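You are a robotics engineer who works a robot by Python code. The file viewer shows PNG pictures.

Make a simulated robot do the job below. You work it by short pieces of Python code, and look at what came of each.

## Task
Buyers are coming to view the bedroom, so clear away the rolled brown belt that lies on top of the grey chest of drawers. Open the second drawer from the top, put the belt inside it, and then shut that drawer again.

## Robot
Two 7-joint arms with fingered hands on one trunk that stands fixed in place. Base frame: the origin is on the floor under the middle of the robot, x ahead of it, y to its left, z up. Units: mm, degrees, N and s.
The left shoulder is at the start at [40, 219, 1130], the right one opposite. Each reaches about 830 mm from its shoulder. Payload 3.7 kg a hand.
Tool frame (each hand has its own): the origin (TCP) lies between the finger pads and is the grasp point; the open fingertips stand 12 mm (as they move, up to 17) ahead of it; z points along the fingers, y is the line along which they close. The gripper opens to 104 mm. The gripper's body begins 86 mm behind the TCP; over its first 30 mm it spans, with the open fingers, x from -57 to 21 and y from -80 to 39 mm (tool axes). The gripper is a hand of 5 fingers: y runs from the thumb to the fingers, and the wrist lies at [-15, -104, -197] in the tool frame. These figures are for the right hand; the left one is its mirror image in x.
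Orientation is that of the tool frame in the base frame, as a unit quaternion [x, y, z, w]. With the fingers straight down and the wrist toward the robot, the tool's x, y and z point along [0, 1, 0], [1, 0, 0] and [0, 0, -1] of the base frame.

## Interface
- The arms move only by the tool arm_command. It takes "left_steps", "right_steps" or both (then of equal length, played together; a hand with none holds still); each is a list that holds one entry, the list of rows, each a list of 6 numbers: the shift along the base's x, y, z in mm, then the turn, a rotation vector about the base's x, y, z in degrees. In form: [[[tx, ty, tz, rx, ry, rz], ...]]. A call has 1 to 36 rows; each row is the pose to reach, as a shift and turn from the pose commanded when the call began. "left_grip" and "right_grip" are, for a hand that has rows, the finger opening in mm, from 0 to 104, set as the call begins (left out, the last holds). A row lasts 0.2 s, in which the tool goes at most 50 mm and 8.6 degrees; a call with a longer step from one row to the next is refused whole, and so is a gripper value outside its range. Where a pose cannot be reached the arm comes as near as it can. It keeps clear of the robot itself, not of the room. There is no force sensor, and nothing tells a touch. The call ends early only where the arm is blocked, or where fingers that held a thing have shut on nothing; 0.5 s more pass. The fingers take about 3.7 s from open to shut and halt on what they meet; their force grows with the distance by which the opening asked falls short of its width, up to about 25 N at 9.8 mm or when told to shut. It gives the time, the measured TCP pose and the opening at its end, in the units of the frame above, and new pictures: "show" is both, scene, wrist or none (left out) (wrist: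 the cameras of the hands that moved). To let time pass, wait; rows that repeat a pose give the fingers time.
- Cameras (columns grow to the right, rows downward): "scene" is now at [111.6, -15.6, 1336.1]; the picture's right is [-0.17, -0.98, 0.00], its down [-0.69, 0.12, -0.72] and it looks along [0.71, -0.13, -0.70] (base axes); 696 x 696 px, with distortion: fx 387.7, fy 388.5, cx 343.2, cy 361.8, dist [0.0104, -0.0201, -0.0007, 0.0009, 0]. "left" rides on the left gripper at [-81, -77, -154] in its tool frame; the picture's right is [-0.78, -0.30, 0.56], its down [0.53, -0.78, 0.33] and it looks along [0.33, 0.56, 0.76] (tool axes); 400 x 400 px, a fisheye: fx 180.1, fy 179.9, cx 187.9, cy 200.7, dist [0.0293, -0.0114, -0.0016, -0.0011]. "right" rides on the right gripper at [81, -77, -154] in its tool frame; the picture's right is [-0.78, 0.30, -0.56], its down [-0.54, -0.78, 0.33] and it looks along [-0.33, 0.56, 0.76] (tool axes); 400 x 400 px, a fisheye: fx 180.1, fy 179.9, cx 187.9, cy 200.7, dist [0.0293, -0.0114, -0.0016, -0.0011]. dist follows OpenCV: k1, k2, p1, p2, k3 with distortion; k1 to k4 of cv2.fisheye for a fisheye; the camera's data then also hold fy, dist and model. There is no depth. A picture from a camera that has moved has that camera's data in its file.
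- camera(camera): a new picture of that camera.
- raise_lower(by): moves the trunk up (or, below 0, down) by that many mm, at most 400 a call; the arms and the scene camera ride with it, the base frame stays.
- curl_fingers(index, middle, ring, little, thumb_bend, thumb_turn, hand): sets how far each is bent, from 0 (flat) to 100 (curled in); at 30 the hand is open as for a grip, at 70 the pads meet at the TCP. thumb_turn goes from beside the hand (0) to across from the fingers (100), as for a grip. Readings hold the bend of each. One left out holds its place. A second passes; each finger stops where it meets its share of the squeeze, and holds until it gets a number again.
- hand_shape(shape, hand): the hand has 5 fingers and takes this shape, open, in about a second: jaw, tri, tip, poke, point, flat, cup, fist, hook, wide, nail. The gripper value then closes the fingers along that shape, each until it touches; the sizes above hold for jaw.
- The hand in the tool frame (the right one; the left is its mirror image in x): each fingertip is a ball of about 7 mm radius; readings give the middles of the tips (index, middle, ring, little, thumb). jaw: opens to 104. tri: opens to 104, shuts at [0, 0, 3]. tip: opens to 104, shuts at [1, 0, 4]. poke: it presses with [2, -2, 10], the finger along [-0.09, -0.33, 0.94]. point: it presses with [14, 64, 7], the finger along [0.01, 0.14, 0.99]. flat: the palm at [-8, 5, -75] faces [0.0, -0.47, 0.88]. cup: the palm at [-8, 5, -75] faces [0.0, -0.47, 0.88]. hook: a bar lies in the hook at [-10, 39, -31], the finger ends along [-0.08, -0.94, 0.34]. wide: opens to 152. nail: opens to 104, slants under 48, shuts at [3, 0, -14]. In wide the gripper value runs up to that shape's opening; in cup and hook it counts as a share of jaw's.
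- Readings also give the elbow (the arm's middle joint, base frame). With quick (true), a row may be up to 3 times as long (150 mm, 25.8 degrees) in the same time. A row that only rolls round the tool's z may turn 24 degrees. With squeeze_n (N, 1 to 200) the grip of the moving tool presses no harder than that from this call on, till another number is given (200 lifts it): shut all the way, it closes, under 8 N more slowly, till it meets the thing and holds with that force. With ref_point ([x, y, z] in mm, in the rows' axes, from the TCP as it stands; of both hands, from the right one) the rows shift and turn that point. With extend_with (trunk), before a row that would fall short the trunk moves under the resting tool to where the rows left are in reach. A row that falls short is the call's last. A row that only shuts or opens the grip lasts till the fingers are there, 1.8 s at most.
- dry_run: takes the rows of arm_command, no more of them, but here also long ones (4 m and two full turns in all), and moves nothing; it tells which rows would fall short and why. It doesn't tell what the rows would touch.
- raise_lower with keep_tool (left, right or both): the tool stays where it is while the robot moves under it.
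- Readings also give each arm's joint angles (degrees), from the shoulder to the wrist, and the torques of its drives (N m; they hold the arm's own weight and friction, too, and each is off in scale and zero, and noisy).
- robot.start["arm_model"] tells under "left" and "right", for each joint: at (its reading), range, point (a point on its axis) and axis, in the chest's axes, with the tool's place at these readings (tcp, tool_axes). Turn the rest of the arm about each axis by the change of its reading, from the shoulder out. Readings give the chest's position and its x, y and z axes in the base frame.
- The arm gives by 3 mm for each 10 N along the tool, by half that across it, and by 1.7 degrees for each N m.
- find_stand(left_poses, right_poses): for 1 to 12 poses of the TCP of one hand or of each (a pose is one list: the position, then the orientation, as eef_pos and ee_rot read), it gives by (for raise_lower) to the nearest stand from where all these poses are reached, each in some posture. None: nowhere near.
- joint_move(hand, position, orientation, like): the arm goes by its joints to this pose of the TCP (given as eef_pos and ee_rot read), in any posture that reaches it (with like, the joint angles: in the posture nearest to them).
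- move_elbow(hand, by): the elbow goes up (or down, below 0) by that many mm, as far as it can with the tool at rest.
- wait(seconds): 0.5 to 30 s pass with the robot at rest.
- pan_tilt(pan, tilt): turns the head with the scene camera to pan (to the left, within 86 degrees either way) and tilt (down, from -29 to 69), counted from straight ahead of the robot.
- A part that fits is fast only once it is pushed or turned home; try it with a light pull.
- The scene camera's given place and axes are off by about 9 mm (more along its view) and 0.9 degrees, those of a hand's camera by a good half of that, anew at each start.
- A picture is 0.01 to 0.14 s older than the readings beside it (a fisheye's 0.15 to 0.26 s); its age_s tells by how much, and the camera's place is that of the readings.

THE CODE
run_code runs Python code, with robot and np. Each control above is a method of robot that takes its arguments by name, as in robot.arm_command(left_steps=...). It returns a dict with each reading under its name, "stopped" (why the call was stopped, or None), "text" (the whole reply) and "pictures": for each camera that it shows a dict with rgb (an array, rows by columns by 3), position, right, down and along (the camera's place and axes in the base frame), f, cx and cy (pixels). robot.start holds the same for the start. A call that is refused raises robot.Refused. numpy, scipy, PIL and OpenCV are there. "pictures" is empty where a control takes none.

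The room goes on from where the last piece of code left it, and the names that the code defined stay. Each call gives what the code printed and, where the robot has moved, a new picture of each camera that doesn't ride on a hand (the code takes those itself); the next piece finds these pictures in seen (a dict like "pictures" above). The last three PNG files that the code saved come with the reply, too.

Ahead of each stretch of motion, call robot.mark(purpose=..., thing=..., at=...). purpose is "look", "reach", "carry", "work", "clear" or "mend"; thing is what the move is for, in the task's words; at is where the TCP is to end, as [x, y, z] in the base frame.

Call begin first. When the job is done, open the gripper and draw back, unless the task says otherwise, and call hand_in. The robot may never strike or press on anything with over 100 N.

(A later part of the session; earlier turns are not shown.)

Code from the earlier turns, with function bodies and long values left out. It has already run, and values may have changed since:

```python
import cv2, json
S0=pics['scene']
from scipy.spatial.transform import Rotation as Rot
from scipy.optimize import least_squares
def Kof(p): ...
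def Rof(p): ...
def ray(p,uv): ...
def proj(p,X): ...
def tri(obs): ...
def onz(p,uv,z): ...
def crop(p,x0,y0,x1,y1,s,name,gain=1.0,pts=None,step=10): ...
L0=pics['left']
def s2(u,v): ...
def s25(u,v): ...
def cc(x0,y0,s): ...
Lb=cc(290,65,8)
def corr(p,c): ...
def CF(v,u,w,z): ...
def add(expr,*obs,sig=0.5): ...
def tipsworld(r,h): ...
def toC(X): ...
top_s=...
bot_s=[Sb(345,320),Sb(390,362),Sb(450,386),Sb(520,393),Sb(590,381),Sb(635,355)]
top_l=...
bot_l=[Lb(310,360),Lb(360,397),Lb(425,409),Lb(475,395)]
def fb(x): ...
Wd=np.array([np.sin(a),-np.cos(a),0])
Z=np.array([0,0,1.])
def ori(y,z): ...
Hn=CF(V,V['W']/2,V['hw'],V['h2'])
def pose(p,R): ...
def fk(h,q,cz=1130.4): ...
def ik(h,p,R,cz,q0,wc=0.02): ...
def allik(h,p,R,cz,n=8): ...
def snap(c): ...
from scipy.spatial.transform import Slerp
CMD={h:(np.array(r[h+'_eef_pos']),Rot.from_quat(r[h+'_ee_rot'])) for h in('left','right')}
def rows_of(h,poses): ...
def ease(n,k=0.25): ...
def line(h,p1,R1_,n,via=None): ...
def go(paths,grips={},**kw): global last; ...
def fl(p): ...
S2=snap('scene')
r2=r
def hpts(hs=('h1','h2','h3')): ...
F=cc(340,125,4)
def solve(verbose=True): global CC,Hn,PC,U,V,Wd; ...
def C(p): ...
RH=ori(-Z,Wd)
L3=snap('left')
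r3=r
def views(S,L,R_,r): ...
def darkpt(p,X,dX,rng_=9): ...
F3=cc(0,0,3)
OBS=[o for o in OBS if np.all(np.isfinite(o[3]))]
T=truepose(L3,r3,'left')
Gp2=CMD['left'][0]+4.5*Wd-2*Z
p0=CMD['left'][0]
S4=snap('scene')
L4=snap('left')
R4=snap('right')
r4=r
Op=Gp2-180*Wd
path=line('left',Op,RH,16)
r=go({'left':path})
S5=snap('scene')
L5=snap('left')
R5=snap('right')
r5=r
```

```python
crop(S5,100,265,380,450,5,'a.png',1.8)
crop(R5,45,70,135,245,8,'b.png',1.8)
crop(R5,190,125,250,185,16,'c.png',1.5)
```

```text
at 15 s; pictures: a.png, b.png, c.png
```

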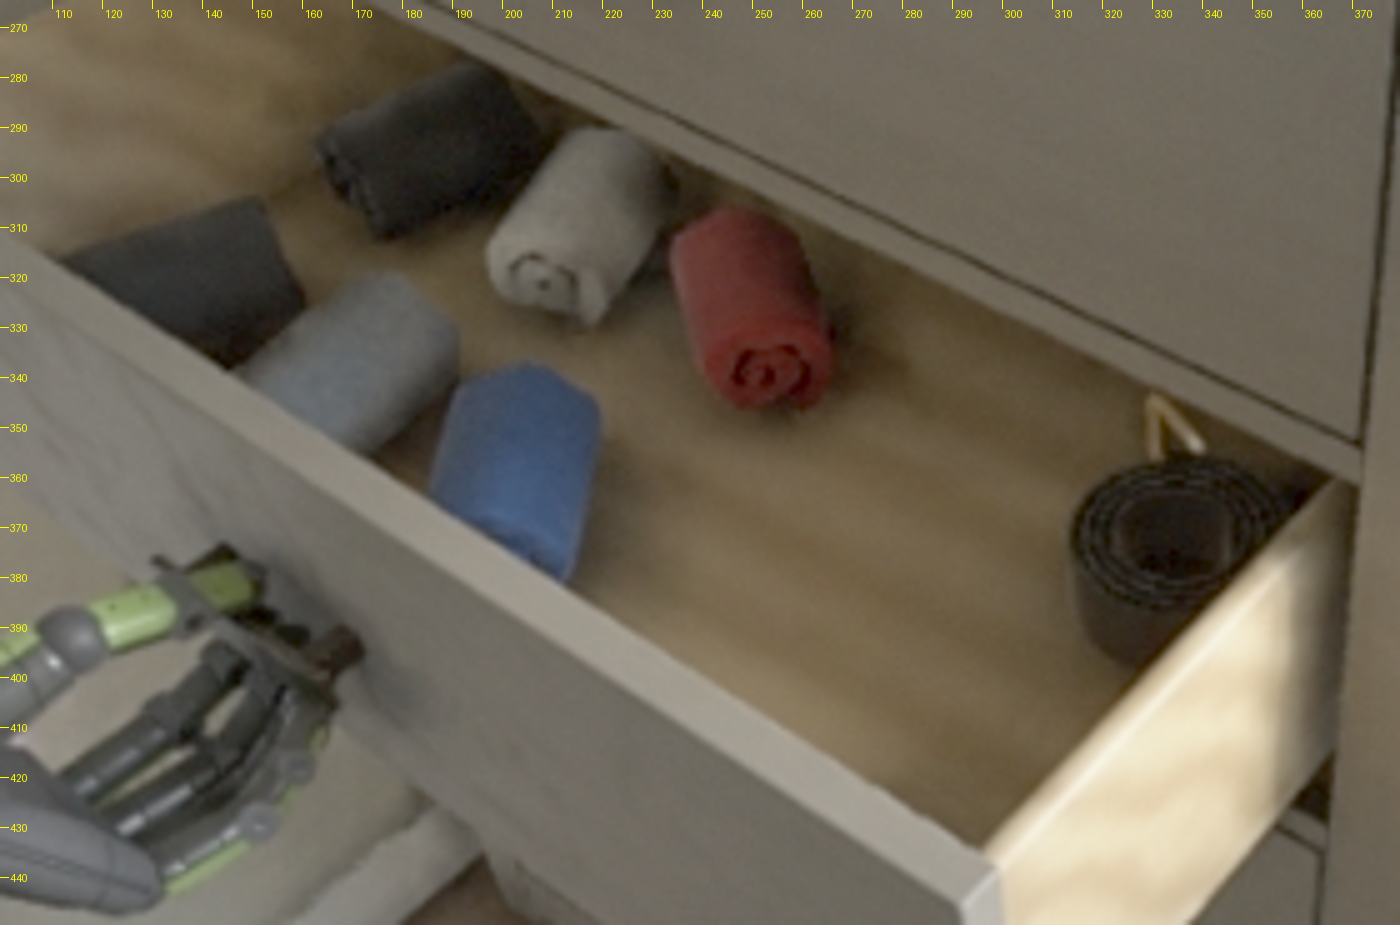

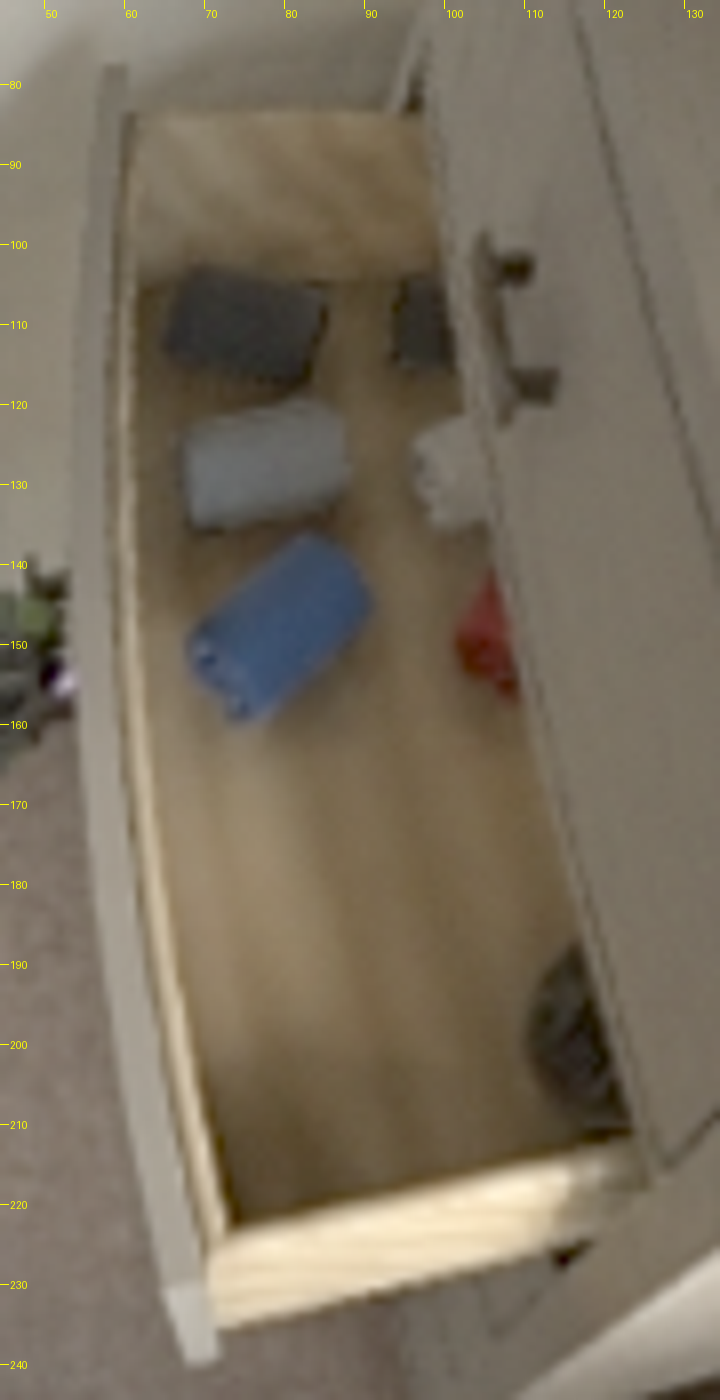

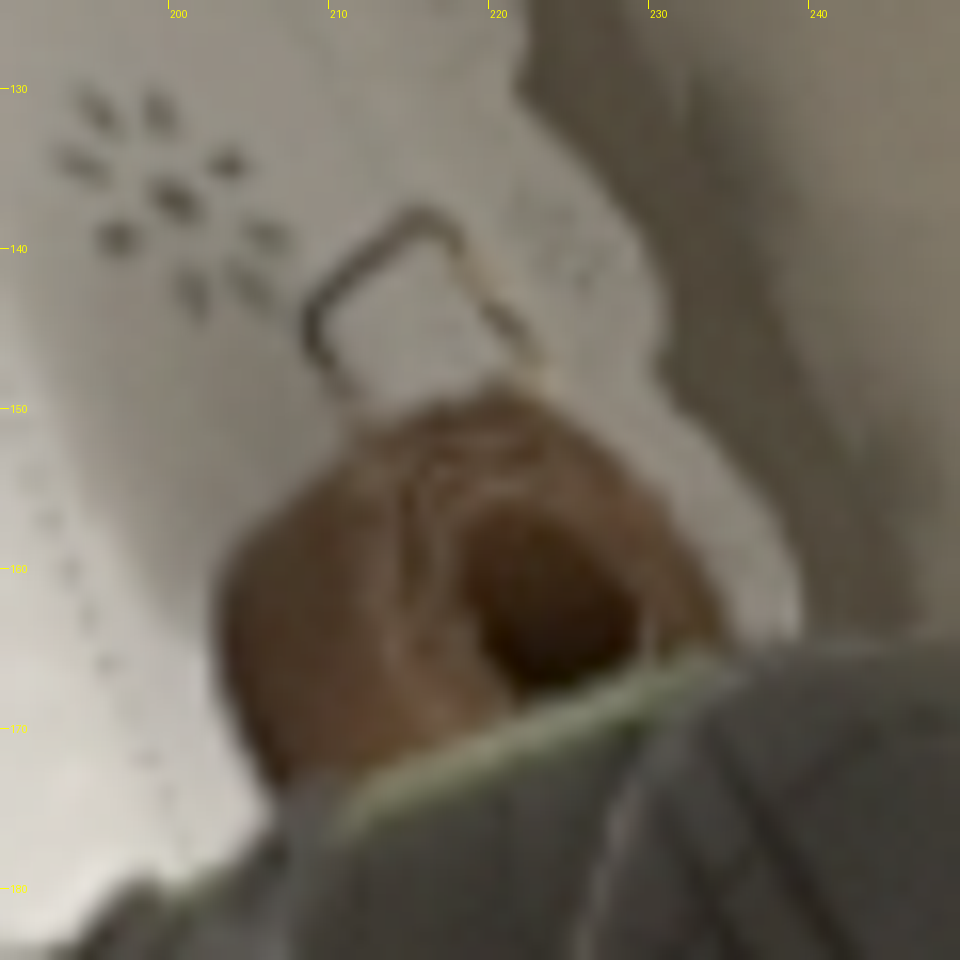

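```python
A5=cc(100,265,5);B5=cc(45,70,8);C5=cc(190,125,16);D5=cc(0,100,2)
def onplane(p,uv,ax,val):
    o,d=ray(C(p),uv); a=toC(o); b=toC(o+d)-a; return a+b*(val-a[ax])/b[ax]
def T3(*o):
    X,e=tri([(C(p),uv) for p,uv in o]); return toC(X),e
print('front top outer R',T3((S5,A5(962,903)),(R5,B5(165,1290))),onplane(S5,A5(962,903),1,-180))
print('front top inner R',T3((S5,A5(999,865)),(R5,B5(200,1283))),onplane(S5,A5(999,865),2,810))
print('front bottom R',onplane(S5,D5(602,812),1,-180))
print('side top outer',onplane(S5,A5(1003,858),1,-163),onplane(R5,B5(207,1247),1,-163), T3((S5,A5(1003,858)),(R5,B5(207,1247))))
print('side bottom outer',T3((S5,D5(613,773)),(R5,B5(219,1329))),onplane(S5,D5(613,773),0,50))
print('inner corner top',onplane(R5,B5(230,1226),2,795))
print('left side top',T3((S5,D5(132,381)),(R5,B5(128,114))),onplane(S5,D5(132,381),0,637),onplane(R5,B5(128,114),0,637))
for u in (620,626,632): print('floor at left wall',u,onplane(R5,B5(360,281),0,u),onplane(R5,B5(150,287),0,u),onplane(S5,A5(290,188),0,u))
print('white sock end',T3((S5,A5(543,284)),(R5,B5(428,481))))
print('red sock end',T3((S5,A5(765,375)),(R5,B5(488,662))))
print('blue corners',[onplane(R5,B5(*t),2,695) for t in [(243,724),(186,655),(372,600),(320,533)]])
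print('blue S',[onplane(S5,A5(*t),2,695) for t in [(600,420),(570,578),(430,495)]])
print('black belt',[onplane(S5,A5(*t),2,705) for t in [(1070,540),(1175,533),(1175,608),(1175,458)]],[onplane(R5,B5(*t),2,675) for t in [(526,1035),(570,950)]])
top2=[F(276,95),F(300,113),F(350,125),F(400,128),F(470,123),F(515,110),F(528,94),F(500,70),F(440,55),F(380,52),F(320,57),F(288,73)]
bot2=[F(267,198),F(300,223),F(350,235),F(400,238),F(450,233),F(495,217)]
def sil(p,uv,x):
    o,d=ray(C(p),uv); n=np.array([-d[1],d[0]])/np.hypot(d[0],d[1]); return abs((x[:2]-o[:2])@n)-x[2]
th=np.linspace(0,2*np.pi,721)
def fb(x):
    r=[]
    for p,l,z in [(S0,top_s,x[3]),(S0,bot_s,x[4]),(L0,top_l,x[3]),(L0,bot_l,x[4]),(S2,top2,x[3]),(S2,bot2,x[4])]:
        c=proj(C(p),np.c_[x[0]+x[2]*np.cos(th),x[1]+x[2]*np.sin(th),0*th+z]).astype(np.float32)
        for uv in l: r.append(cv2.pointPolygonTest(c,tuple(map(float,uv)),True))
    return r
s=least_squares(fb,[650,-236,42,1063,1027],diff_step=1e-4); print('belt',s.x,np.array(fb(s.x)),toC([s.x[0],s.x[1],0]))
BELT=s.x.copy()
print('buckle end',CF(V,V['b1u'],V['b1w'],V['b1z']),'root',onz(C(L0),Lb(283,219),1062.6),onz(C(R5),C5(545,380),1062.6),onz(C(S2),F(318,51),1062.6))
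```

```text
front top outer R (array([  43.1, -174.5,  799.7]), [array([0.4, 0.1]), array([-0.1, -0.1])]) [  37.9 -180.   811.1]
front top inner R (array([  41.6, -162. ,  803. ]), [array([0., 0.]), array([-0., -0.])]) [  38.2 -165.5  810. ]
front bottom R [  36. -180.  652.]
side top outer [  39.1 -163.   809.3] [  -2.6 -163.  1059.3] (array([  52.1, -154.6,  789.9]), [array([-2.8, -0.5]), array([0.9, 1. ])])
side bottom outer (array([  46.2, -156. ,  664.5]), [array([-1.1, -0.2]), array([0.4, 0.4])]) [  50.  -149.6  649.9]
inner corner top [  59.5 -147.   795. ]
left side top (array([ 642.8, -152.5,  781.1]), [array([-1.1, -0.5]), array([0.2, 0.4])]) [ 637.  -152.8  782.4] [ 637.  -153.7  787.5]
floor at left wall 620 [620.   -3.8 676.4] [ 620.  -130.4  675.2] [620.    3.4 671.4]
floor at left wall 626 [626.   -2.3 670.9] [ 626.  -130.1  669.7] [626.    6.3 667.2]
floor at left wall 632 [632.   -0.9 665.3] [ 632.  -129.8  664.1] [632.    9.1 663. ]
white sock end (array([458.9,  18.8, 679.6]), [array([0.2, 0.1]), array([-0.1, -0.1])])
red sock end (array([340.1,  33.5, 677.7]), [array([-0.1, -0. ]), array([0., 0.])])
blue corners [array([308.2, -97.2, 695. ]), array([ 349.2, -120.6,  695. ]), array([371.2, -25.4, 695. ]), array([414.8, -47. , 695. ])]
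blue S [array([357.1, -37.4, 695. ]), array([ 301.3, -102.5,  695. ]), array([ 376.9, -104.2,  695. ])]
black belt [array([159.5,  12.5, 705. ]), array([130.3,  38.1, 705. ]), array([108.5,   7.9, 705. ]), array([153.9,  70.8, 705. ])] [array([142.7,   9.2, 675. ]), array([180. ,  40.9, 675. ])]
belt [ 649.2 -235.2   41.9 1063.2 1030.1] [-0.4 -0.7 -0.2  0.4  0.9  0.5 -0.2 -0.5 -0.7 -0.3  0.1  1.9  0.9  0.2
 -0.4 -0.3  0.1  0.2 -0.   0.   0.2 -0.1  0.3  0.4 -0.2 -0.6 -1.4 -0.9
  0.3  0.   0.1  0.1 -0.7 -1.4 -0.9 -0.   0.9  1.  -0.8 -1.4 -1.1 -0.4
  0.   1.7  0.5 -0.7 -0.5 -0.1  0.4  0.3] [ 58.1 175.7   0. ]
buckle end [ 711.5 -191.3 1062.6] root [ 691.3 -219.1 1062.6] [ 695.1 -218.7 1062.6] [ 697.7 -222.5 1062.6]
at 15 s; pictures: none, as the robot has not moved
```

```python
def yawR(psi): return ori([np.cos(np.radians(psi)),np.sin(np.radians(psi)),0],-Z)
RB=yawR(-24); 
Bg=np.array([BELT[0],BELT[1],1049.])+RB.apply([4,0,0])
print([rr['right_eef_pos'] for rr in (r2,r3,r4,r5)],[rr['right_ee_rot'] for rr in (r2,r3,r4,r5)],CMD['right'][0])
pre=Bg+[0,0,50]
path=line('right',pre,RB,12,via=pre+[-25,8,52])
full=path+[(Bg,RB),(Bg+[0,0,45],RB),(CF(V,208,-86,1090),yawR(16)),(CF(V,208,-86,880),yawR(16)),(CF(V,208,-86,685),yawR(16))]
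d=robot.dry_run(right_steps=[rows_of('right',full)]); print(d['text'])
if d['text'].startswith('every row'):
    robot.mark(purpose='reach',thing='rolled brown belt',at=fl(Bg))
    r=go({'right':path}); r6=r
    S6=snap('scene');R6=snap('right')
    def ring(c,rad,zs,n=24):
        t=np.linspace(0,2*np.pi,n,endpoint=False); return np.concatenate([np.c_[c[0]+rad*np.cos(t),c[1]+rad*np.sin(t),0*t+z] for z in zs])
    pts=np.r_[ring(BELT,BELT[2],(1028,1063)),tipsworld(r,'right')]
    crop(S6,360,50,520,220,6,'a.png',1.4,pts=proj(C(S6),pts))
    crop(R6,100,160,280,340,6,'b.png',1.4,pts=proj(C(R6),pts))
    print(r['left_eef_pos'])
```

```text
[[397.6, -153.7, 1146.1], [397.9, -154.1, 1146.6], [398.3, -154.4, 1146.5], [397.9, -151.9, 1147.2]] [[0.708, 0.706, -0.001, -0.002], [0.708, 0.707, 0.0, -0.002], [0.708, 0.706, 0.0, -0.002], [0.708, 0.706, -0.001, -0.002]] [ 397.4 -154.1 1146.6]
every row is in reach
right fingertips at the last pose, as now bent (base frame): [[620.0, 78.0, 684.0], [626.0, 62.0, 683.0], [631.0, 45.0, 687.0], [633.0, 30.0, 706.0], [510.0, 40.0, 685.0]]
right pos [650.3, -230.6, 1099.8] err [-0.5  0.9  0.8] rot err [-0.3 -0.   0.1] open 103.9
  q [120.9, 19.2, -93.4, 43.4, -102.1, 90.3, -135.7] tau [16.15, -0.91, 2.23, -0.32, -0.62, -0.52, 0.16] elbow [302.6, -302.8, 1165.3] 
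  bend [30.0, 30.0, 30.0, 30.0, 30.0, 97.0] tips [[5.8, 58.5, 2.0], [-10.8, 59.3, 3.8], [-27.5, 58.3, 0.1], [-42.8, 57.2, -18.4], [-0.2, -59.1, 2.0]]
stopped None chest [3.3, 0.3, 1010.0] t 18.7
[589.5, 228.8, 724.9]
at 19 s; pictures: scene, a.png, b.png
```

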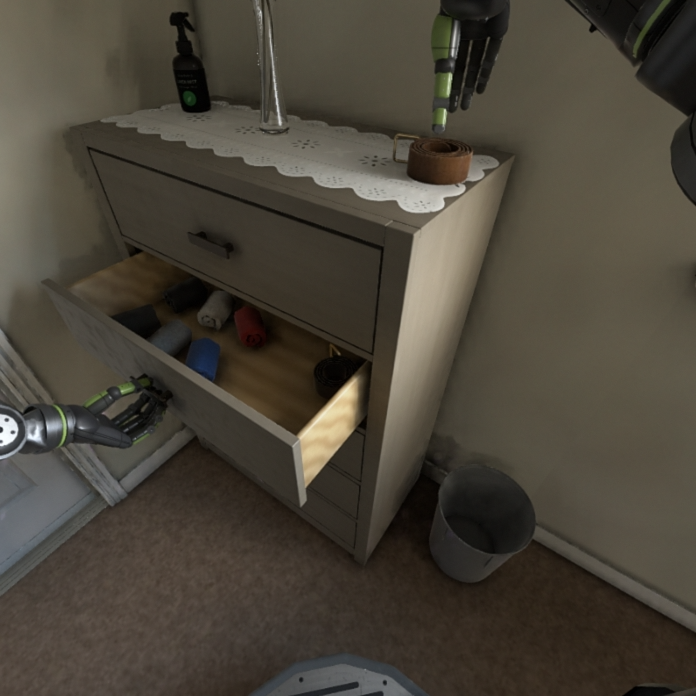

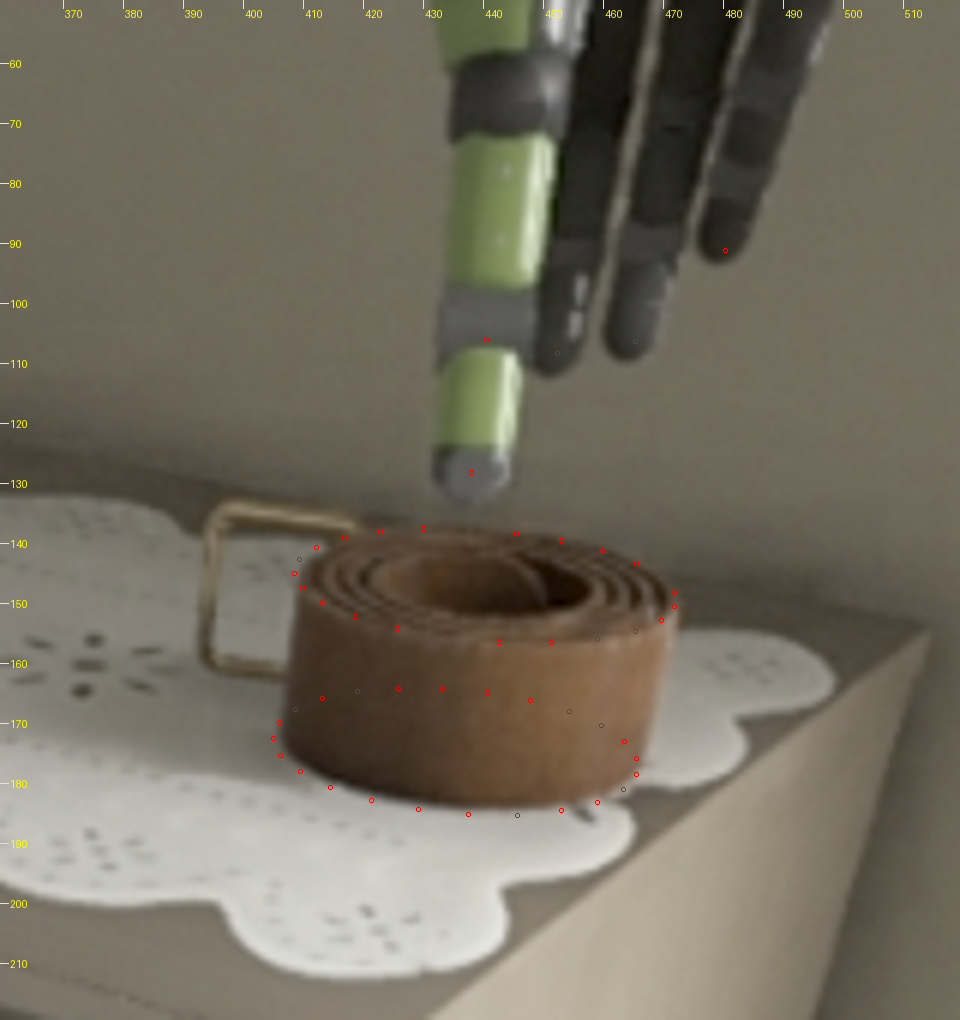

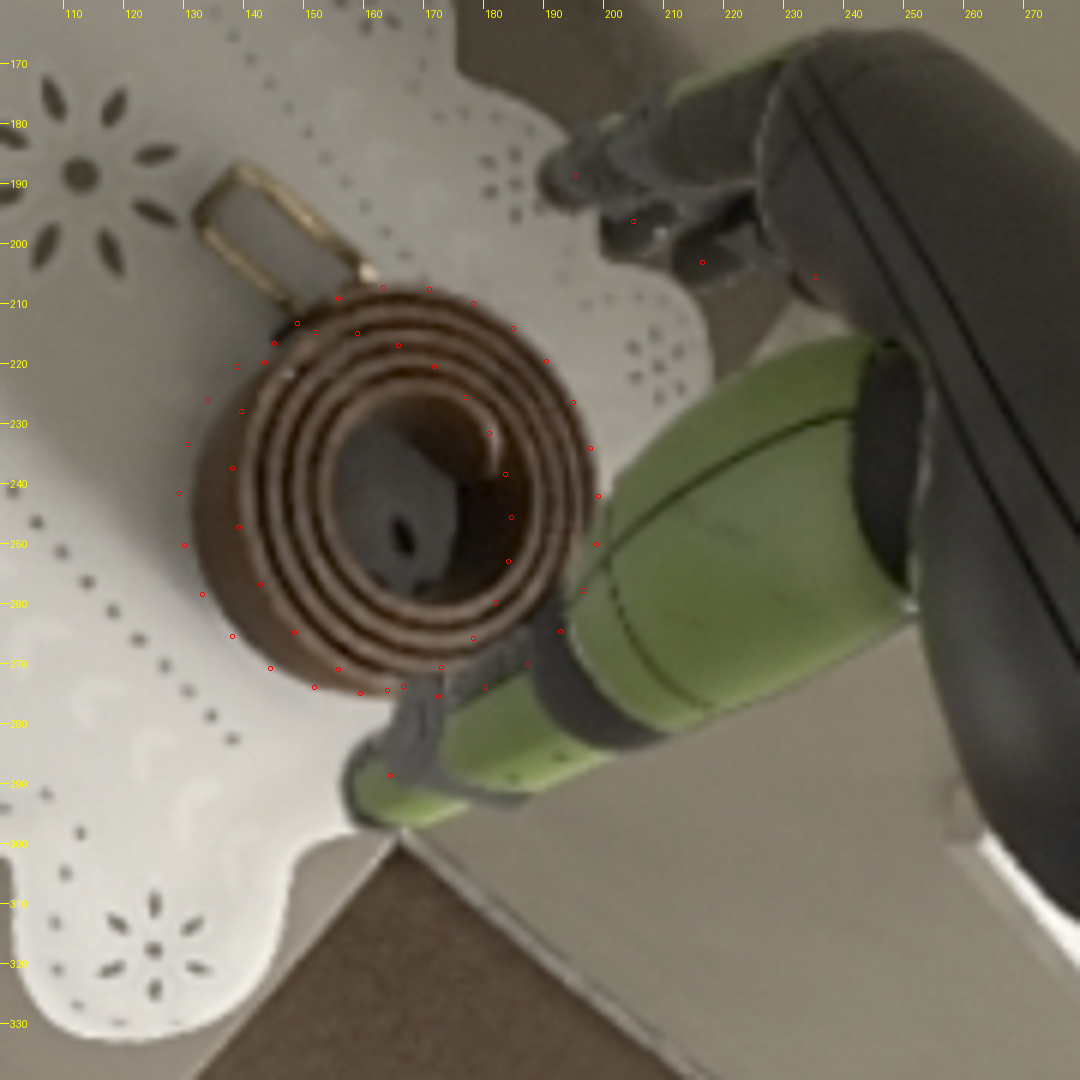

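```python
Bg=Bg+[0,-1,0]
robot.mark(purpose='reach',thing='rolled brown belt',at=fl(Bg))
r=go({'right':line('right',Bg,RB,4)})
if r['stopped'] is None and np.linalg.norm(np.array(r['right_eef_pos'])-Bg)<5:
    r=go({'right':[(Bg,RB)]},{'right':0},squeeze_n=18)
r7=r;S7=snap('scene');R7=snap('right')
pts=np.r_[ring(BELT,BELT[2],(1063,)),tipsworld(r,'right')]
crop(S7,360,50,520,220,6,'a.png',1.4,pts=proj(C(S7),pts))
crop(R7,100,160,280,340,6,'b.png',1.4,pts=proj(C(R7),pts))
```

```text
right pos [651.2, -232.5, 1050.5] err [0.4 0.  1.5] rot err [-0.3 -0.   0.1] open 103.9
  q [117.2, 24.8, -94.4, 55.2, -103.6, 87.4, -128.6] tau [16.05, -0.92, 3.0, -0.29, -0.75, -0.39, 0.17] elbow [304.1, -334.5, 1145.2] 
  bend [30.0, 30.0, 30.0, 30.0, 30.0, 97.0] tips [[5.8, 58.5, 2.0], [-10.8, 59.3, 3.8], [-27.5, 58.3, 0.1], [-42.8, 57.2, -18.4], [-0.2, -59.1, 2.0]]
stopped None chest [3.4, 0.2, 1010.0] t 20.2
right pos [651.1, -232.5, 1050.5] err [0.3 0.  1.5] rot err [-0.3  0.1  0.1] open 80.6
  q [117.2, 24.8, -94.4, 55.2, -103.6, 87.4, -128.6] tau [16.03, -0.95, 3.22, -0.89, -0.77, -0.53, 0.11] elbow [304.1, -334.5, 1145.2] 
  bend [38.0, 38.0, 42.0, 42.0, 41.0, 99.0] tips [[6.1, 47.6, 4.2], [-11.4, 48.9, 3.6], [-27.2, 44.1, -0.2], [-42.8, 45.1, -13.3], [0.1, -46.4, 2.9]]
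stopped None chest [3.4, 0.2, 1010.0] t 21.7
at 22 s; pictures: scene, a.png, b.png
```

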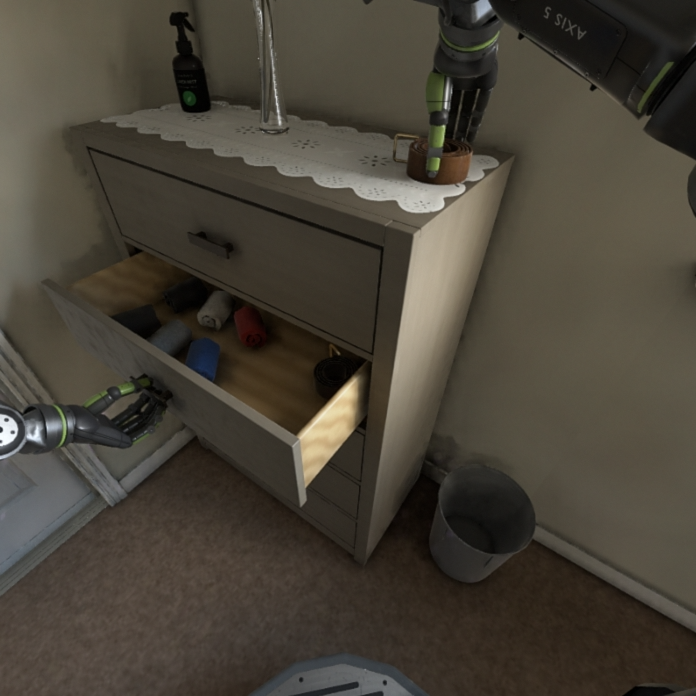

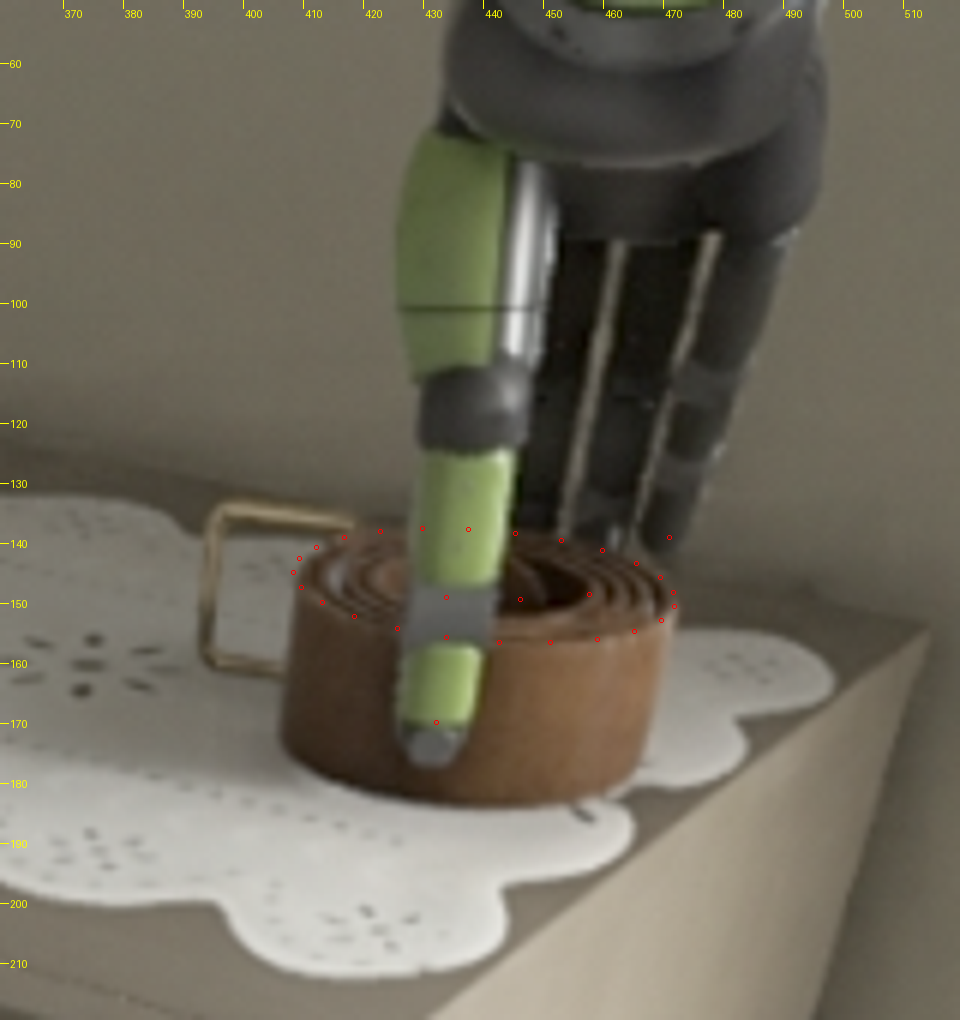

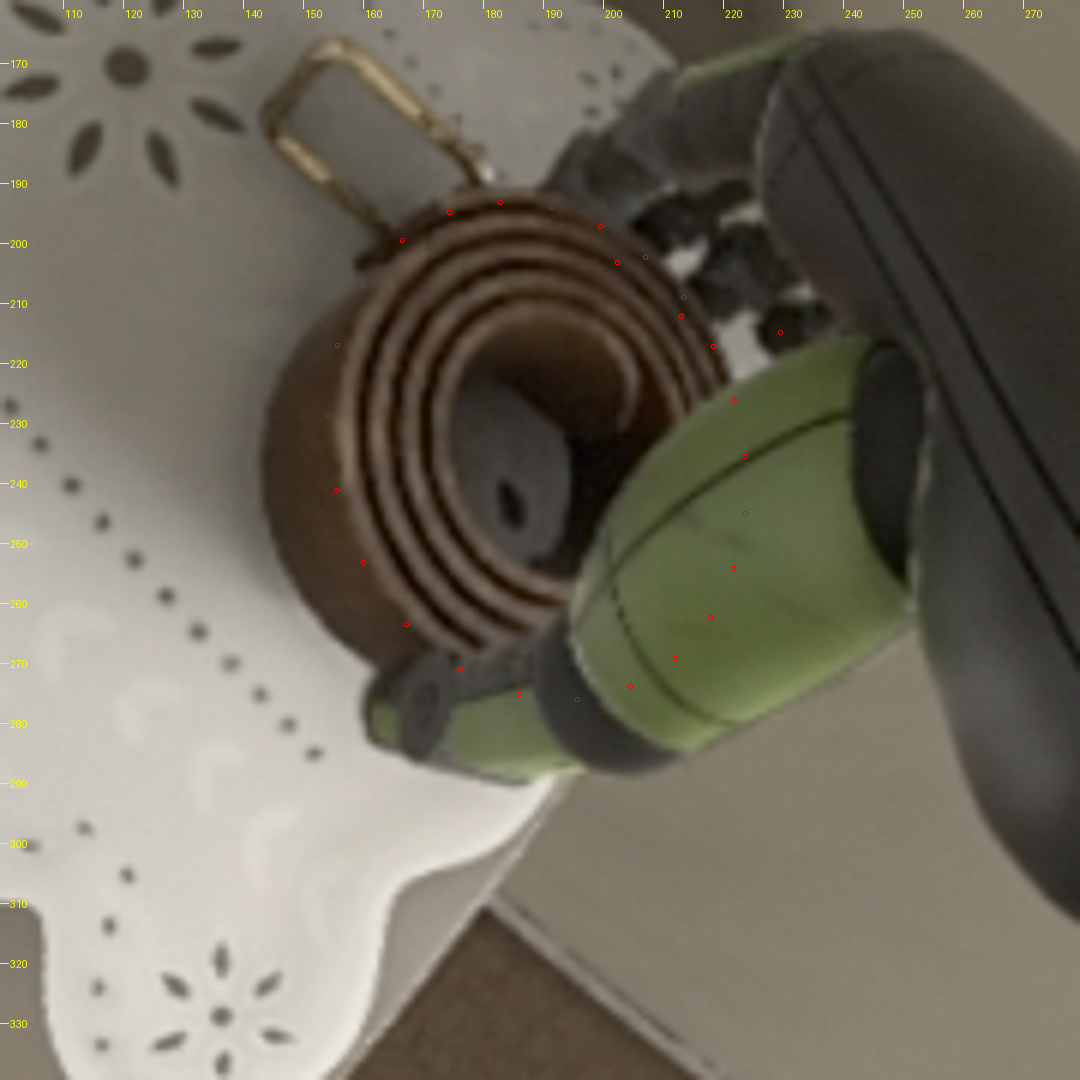

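```python
from scipy.interpolate import BSpline
def curve(h,ctrl,R1_,n,rt=(0,1)):
    p0,R0_=CMD[h]; c=np.array([p0]+list(ctrl)); k=min(3,len(c)-1)
    kn=np.r_[np.zeros(k),np.linspace(0,1,len(c)-k+1),np.ones(k)]
    P=BSpline(kn,c,k)(np.linspace(0,1,600)); s=np.r_[0,np.cumsum(np.linalg.norm(np.diff(P,axis=0),axis=1))]; s/=s[-1]
    sl=Slerp([0,1],Rot.concatenate([R0_,R1_])); out=[]
    for t in ease(n):
        a=np.clip((t-rt[0])/(rt[1]-rt[0]),0,1); a=a*a*(3-2*a)
        out.append((np.array([np.interp(t,s,P[:,i]) for i in range(3)]),sl(min(a,1))))
    return out
RD=yawR(17)
cf=lambda *a:CF(V,*a)
path=curve('right',[Bg+[0,0,55],cf(90,120,1112),cf(180,-45,1118),cf(210,-96,1085),cf(210,-92,980),cf(210,-90,870)],RD,20,rt=(0.06,0.7))
t=np.linspace(0,2*np.pi,24)
HP=np.r_[np.c_[-4+42*np.cos(t),42*np.sin(t),0*t+23],[[64,39,22],[-51,55,-13],[-35,55,5],[-58,50,-60],[0,-58,10]]]
for p,R in path:
    c=toC(p+R.apply(HP)); dist=np.hypot(np.maximum(-c[:,1],0),np.maximum(c[:,2]-1027,0))
    print(toC(p),round(dist.min()))
d=robot.dry_run(right_steps=[rows_of('right',path)]); print(d['text'])
```

```text
[  61.3  174.7 1057.4] 7
[  62.3  172.8 1072.4] 22
[  66.8  164.2 1091.8] 42
[  78.3  142.6 1105.8] 56
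[  94.   113.2 1110.5] 60
[ 110.    83.6 1112.4] 62
[ 126.1   54.  1113.7] 64
[ 142.2   24.5 1114.1] 64
[ 158.4   -5.1 1113.3] 63
[ 174.7  -34.4 1110.3] 60
[ 190.5  -62.5 1101.1] 54
[ 202.3  -82.4 1077.4] 46
[ 207.2  -89.7 1045. ] 35
[ 209.   -91.6 1011.5] 20
[209.7 -91.8 977.8] 20
[209.9 -91.4 944.1] 17
[210.  -90.9 915.5] 16
[210.  -90.4 893.6] 16
[210.  -90.2 878.4] 15
[210. -90. 870.] 15
every row is in reach
right fingertips at the last pose, as now bent (base frame): [[609.0, 80.0, 868.0], [615.0, 64.0, 868.0], [615.0, 47.0, 872.0], [620.0, 33.0, 885.0], [521.0, 47.0, 869.0]]
at 22 s; pictures: scene
```

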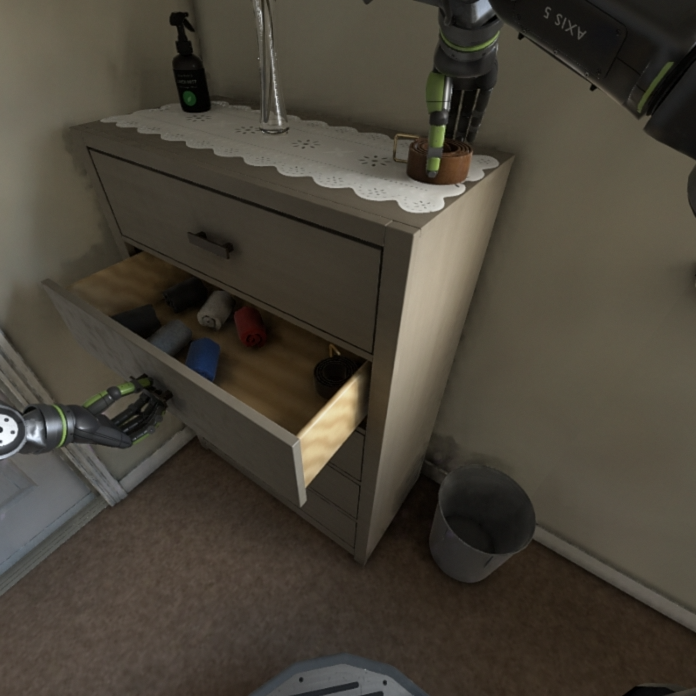

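```python
path=curve('right',[Bg+[0,0,55],cf(90,120,1108),cf(180,-55,1112),cf(210,-115,1080),cf(210,-105,980),cf(210,-96,860)],RD,20,rt=(0.06,0.7))
robot.mark(purpose='carry',thing='rolled brown belt',at=fl(cf(210,-93,689)))
r=go({'right':path}); r8=r
S8=snap('scene');R8=snap('right');L8=snap('left')
print(toC(r['right_eef_pos']),toC(r['right_elbow']),r['left_eef_pos'])
crop(R8,0,0,400,400,3,'b.png',1.5,step=50)
crop(L8,0,200,400,400,3,'c.png',1.5,step=50)
```

```text
right pos [560.1, 63.3, 862.1] err [-1.1 -0.   2.1] rot err [ 0.  -0.2 -0. ] open 80.7
  q [102.3, 9.8, -97.2, 82.1, -109.7, 66.4, -118.0] tau [16.4, 1.38, 5.59, -0.98, -0.78, -0.42, 0.13] elbow [348.5, -253.0, 1073.4] 
  bend [38.0, 38.0, 43.0, 43.0, 40.0, 99.0] tips [[6.1, 47.6, 4.2], [-11.4, 48.9, 3.6], [-27.9, 42.2, 0.3], [-42.8, 45.1, -13.3], [-0.2, -47.0, 2.5]]
stopped None chest [2.7, 2.2, 1008.5] t 26.2
[209.2 -96.8 862.1] [-164.8  -26.8 1073.4] [589.6, 228.9, 724.7]
at 26 s; pictures: scene, b.png, c.png
```

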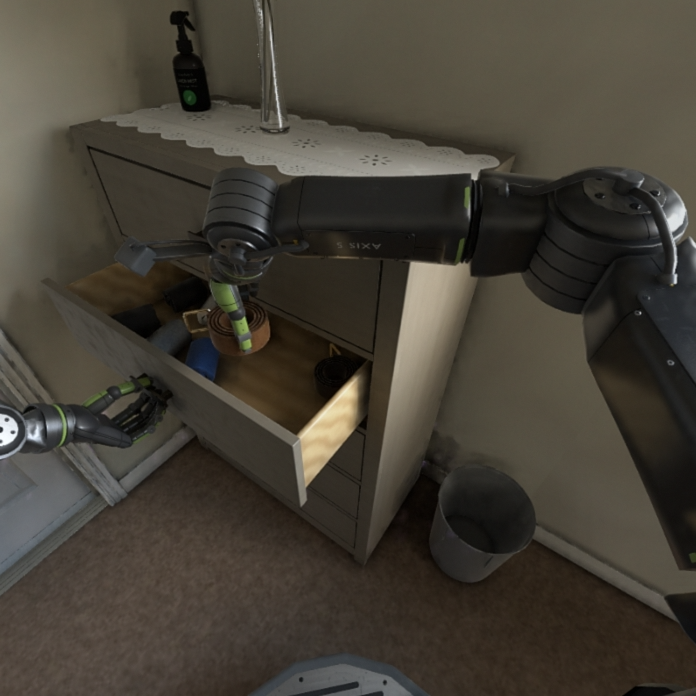

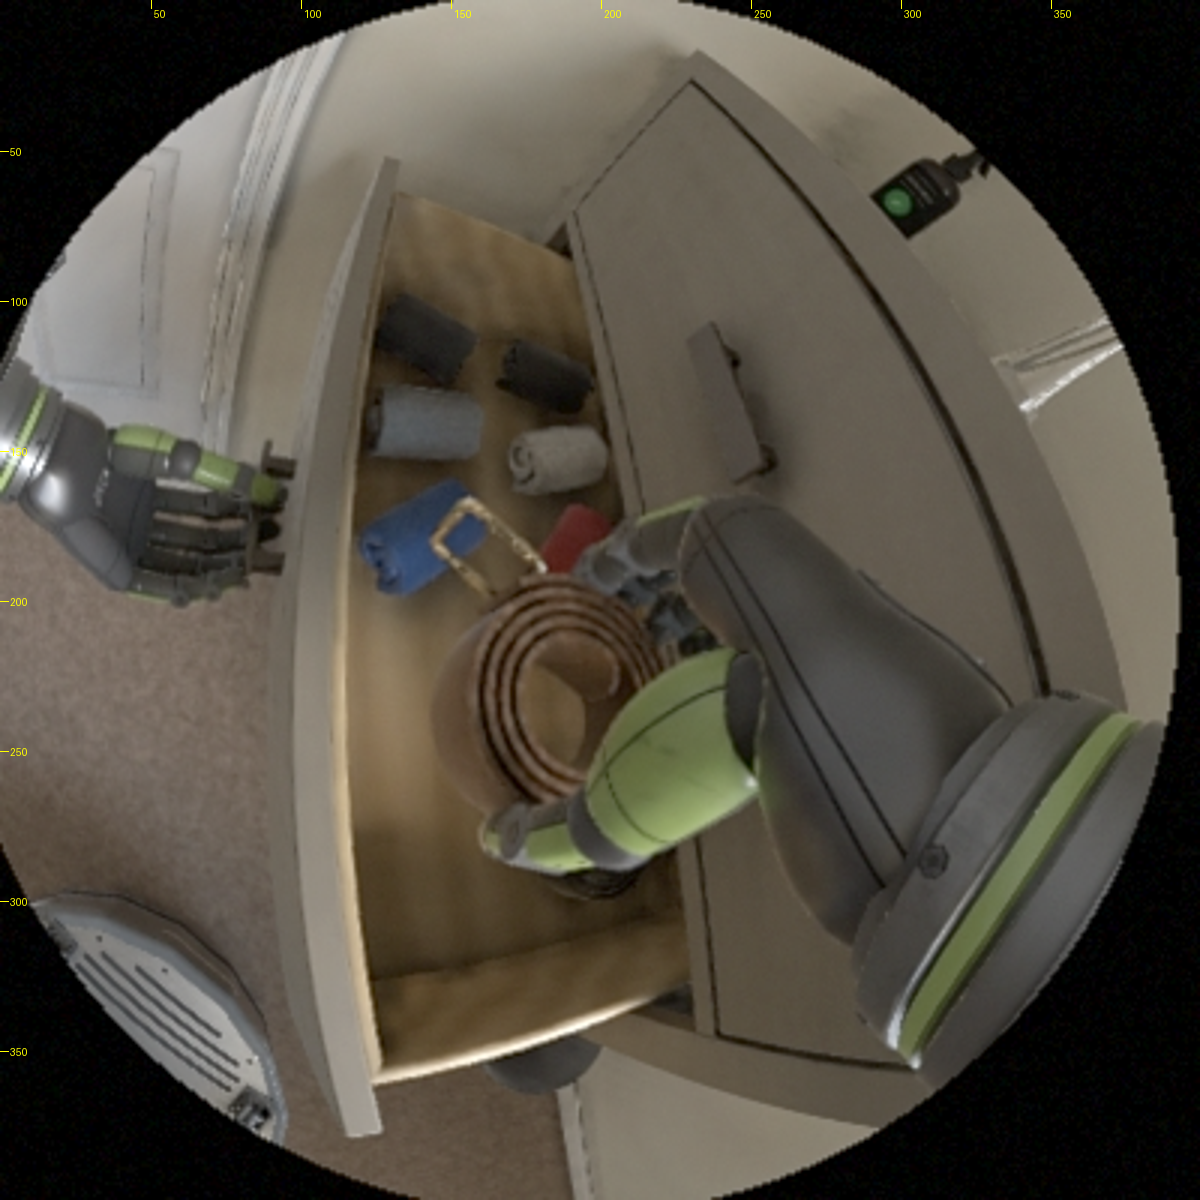

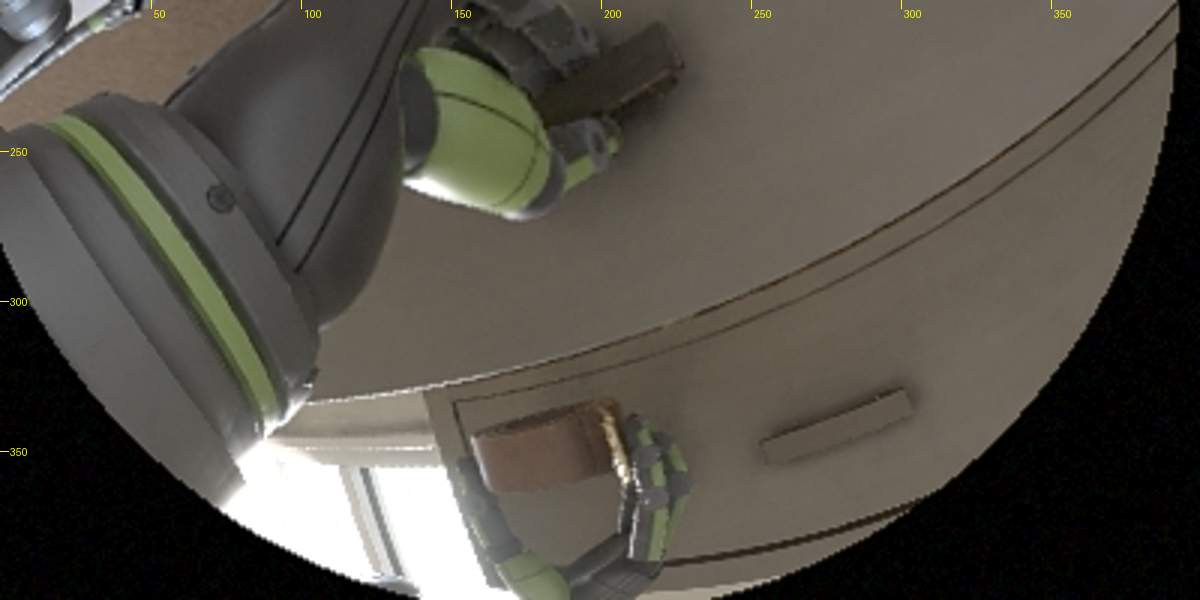

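```python
print('inner corner top',T3((R8,F3(383,1070)),(R5,B5(230,1226))))
print('front top corners',T3((R8,F3(346,1135)),(R5,B5(165,1290)),(S5,A5(962,903))),T3((R8,F3(381,1131)),(R5,B5(200,1283)),(S5,A5(999,865))))
print('left top',T3((R8,F3(399,193)),(R5,B5(128,114))))
for u in (55,58,61): print(u,onplane(R8,F3(376,980),0,u),onplane(R8,F3(520,955),0,u),onplane(R8,F3(670,910),0,u))
for u in (627,630,633): print(u,onplane(R8,F3(490,328),0,u),onplane(R5,B5(360,281),0,u),onplane(S5,A5(290,188),0,u))
print('white',T3((R8,F3(524,464)),(S5,A5(543,284)),(R5,B5(428,481))))
print('blue',T3((R8,F3(388,594)),(R5,B5(243,724))))
print('front inner top',[onplane(R8,F3(*t),2,783) for t in [(346,700),(354,900),(372,1020)]])
_,_,pts=fk('right',r8['right_joint angles'],1008.5); print(toC(pts))
def fclear(pts):
    a,b=toC(pts[3])[:2],toC(pts[5])[:2]; t=np.clip(-a@(b-a)/((b-a)@(b-a)),0,1); return np.linalg.norm(a+t*(b-a))
print('now',fclear(pts))
sh=pts[1]; l1=np.linalg.norm(pts[3]-sh); l2=np.linalg.norm(pts[5]-pts[3])
for z in (860,800,740,688):
    wr=cf(205,-94,z)+RD.apply([-15,-104,-197]); d=np.linalg.norm(wr-sh); ax=(wr-sh)/d; a_=(l1**2-l2**2+d*d)/(2*d); rad=np.sqrt(l1**2-a_**2)
    e1=np.cross(ax,Z);e1/=np.linalg.norm(e1);e2=np.cross(e1,ax)
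    print(z,[round(fclear({3:sh+a_*ax+rad*(np.cos(t)*e1+np.sin(t)*e2),5:wr})) for t in np.radians([-30,-15,0,15,30])])
crop(R8,105,290,245,390,8,'a.png',1.8)
crop(R8,110,60,220,210,8,'b.png',1.8)
crop(S8,100,160,320,370,5,'c.png',1.8)
```

```text
inner corner top (array([  61.4, -150. ,  782.7]), [array([ 2.5, -0.8]), array([-1.1,  0.6])])
front top corners (array([  42.1, -176.3,  802.3]), [array([ 2. , -0.3]), array([-0.8,  0.2]), array([-0.1,  0.3])]) (array([  41.4, -162.9,  803.4]), [array([ 1.2, -0.1]), array([-0.3,  0.1]), array([-0.3,  0.4])])
left top (array([ 643.8, -152.6,  781.9]), [array([-0.3, -0.3]), array([0.2, 0.1])])
55 [  55.  -115.9  633.2] [ 55.   -6.2 640.6] [ 55.  149.9 642.6]
58 [  58.  -118.   642.2] [ 58.  -10.8 649.5] [ 58.  141.6 651.4]
61 [  61.  -120.   651.2] [ 61.  -15.4 658.3] [ 61.  133.3 660.2]
627 [627.   -8.7 681. ] [627.   -2.1 670. ] [627.    6.7 666.5]
630 [630.   -7.4 678.7] [630.   -1.4 667.2] [630.    8.2 664.4]
633 [633.   -6.1 676.5] [633.   -0.6 664.4] [633.    9.6 662.3]
white (array([458.4,  18.6, 680.1]), [array([-0.1, -0. ]), array([ 0.3, -0. ]), array([-0.1, -0.1])])
blue (array([331.7, -93.2, 653.8]), [array([ 0.5, -0.4]), array([-0.2,  0.3])])
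front inner top [array([ 226.1, -152.5,  783. ]), array([ 141. , -154.3,  783. ]), array([  86.5, -154. ,  783. ])]
[[-307.8 -318.  1009.1]
 [-356.8 -270.1 1009.1]
 [-304.3 -193.2 1029.2]
 [-165.2  -24.9 1074.3]
 [ -72.2  -47.9 1073.5]
 [ 107.2 -133.5 1062.3]
 [ 136.5 -117.6 1018.7]]
now 84.35970244680345
860 [87, 81, 80, 84, 93]
800 [90, 82, 79, 82, 89]
740 [95, 85, 81, 81, 87]
688 [99, 90, 84, 83, 87]
at 26 s; pictures: a.png, b.png, c.png
```

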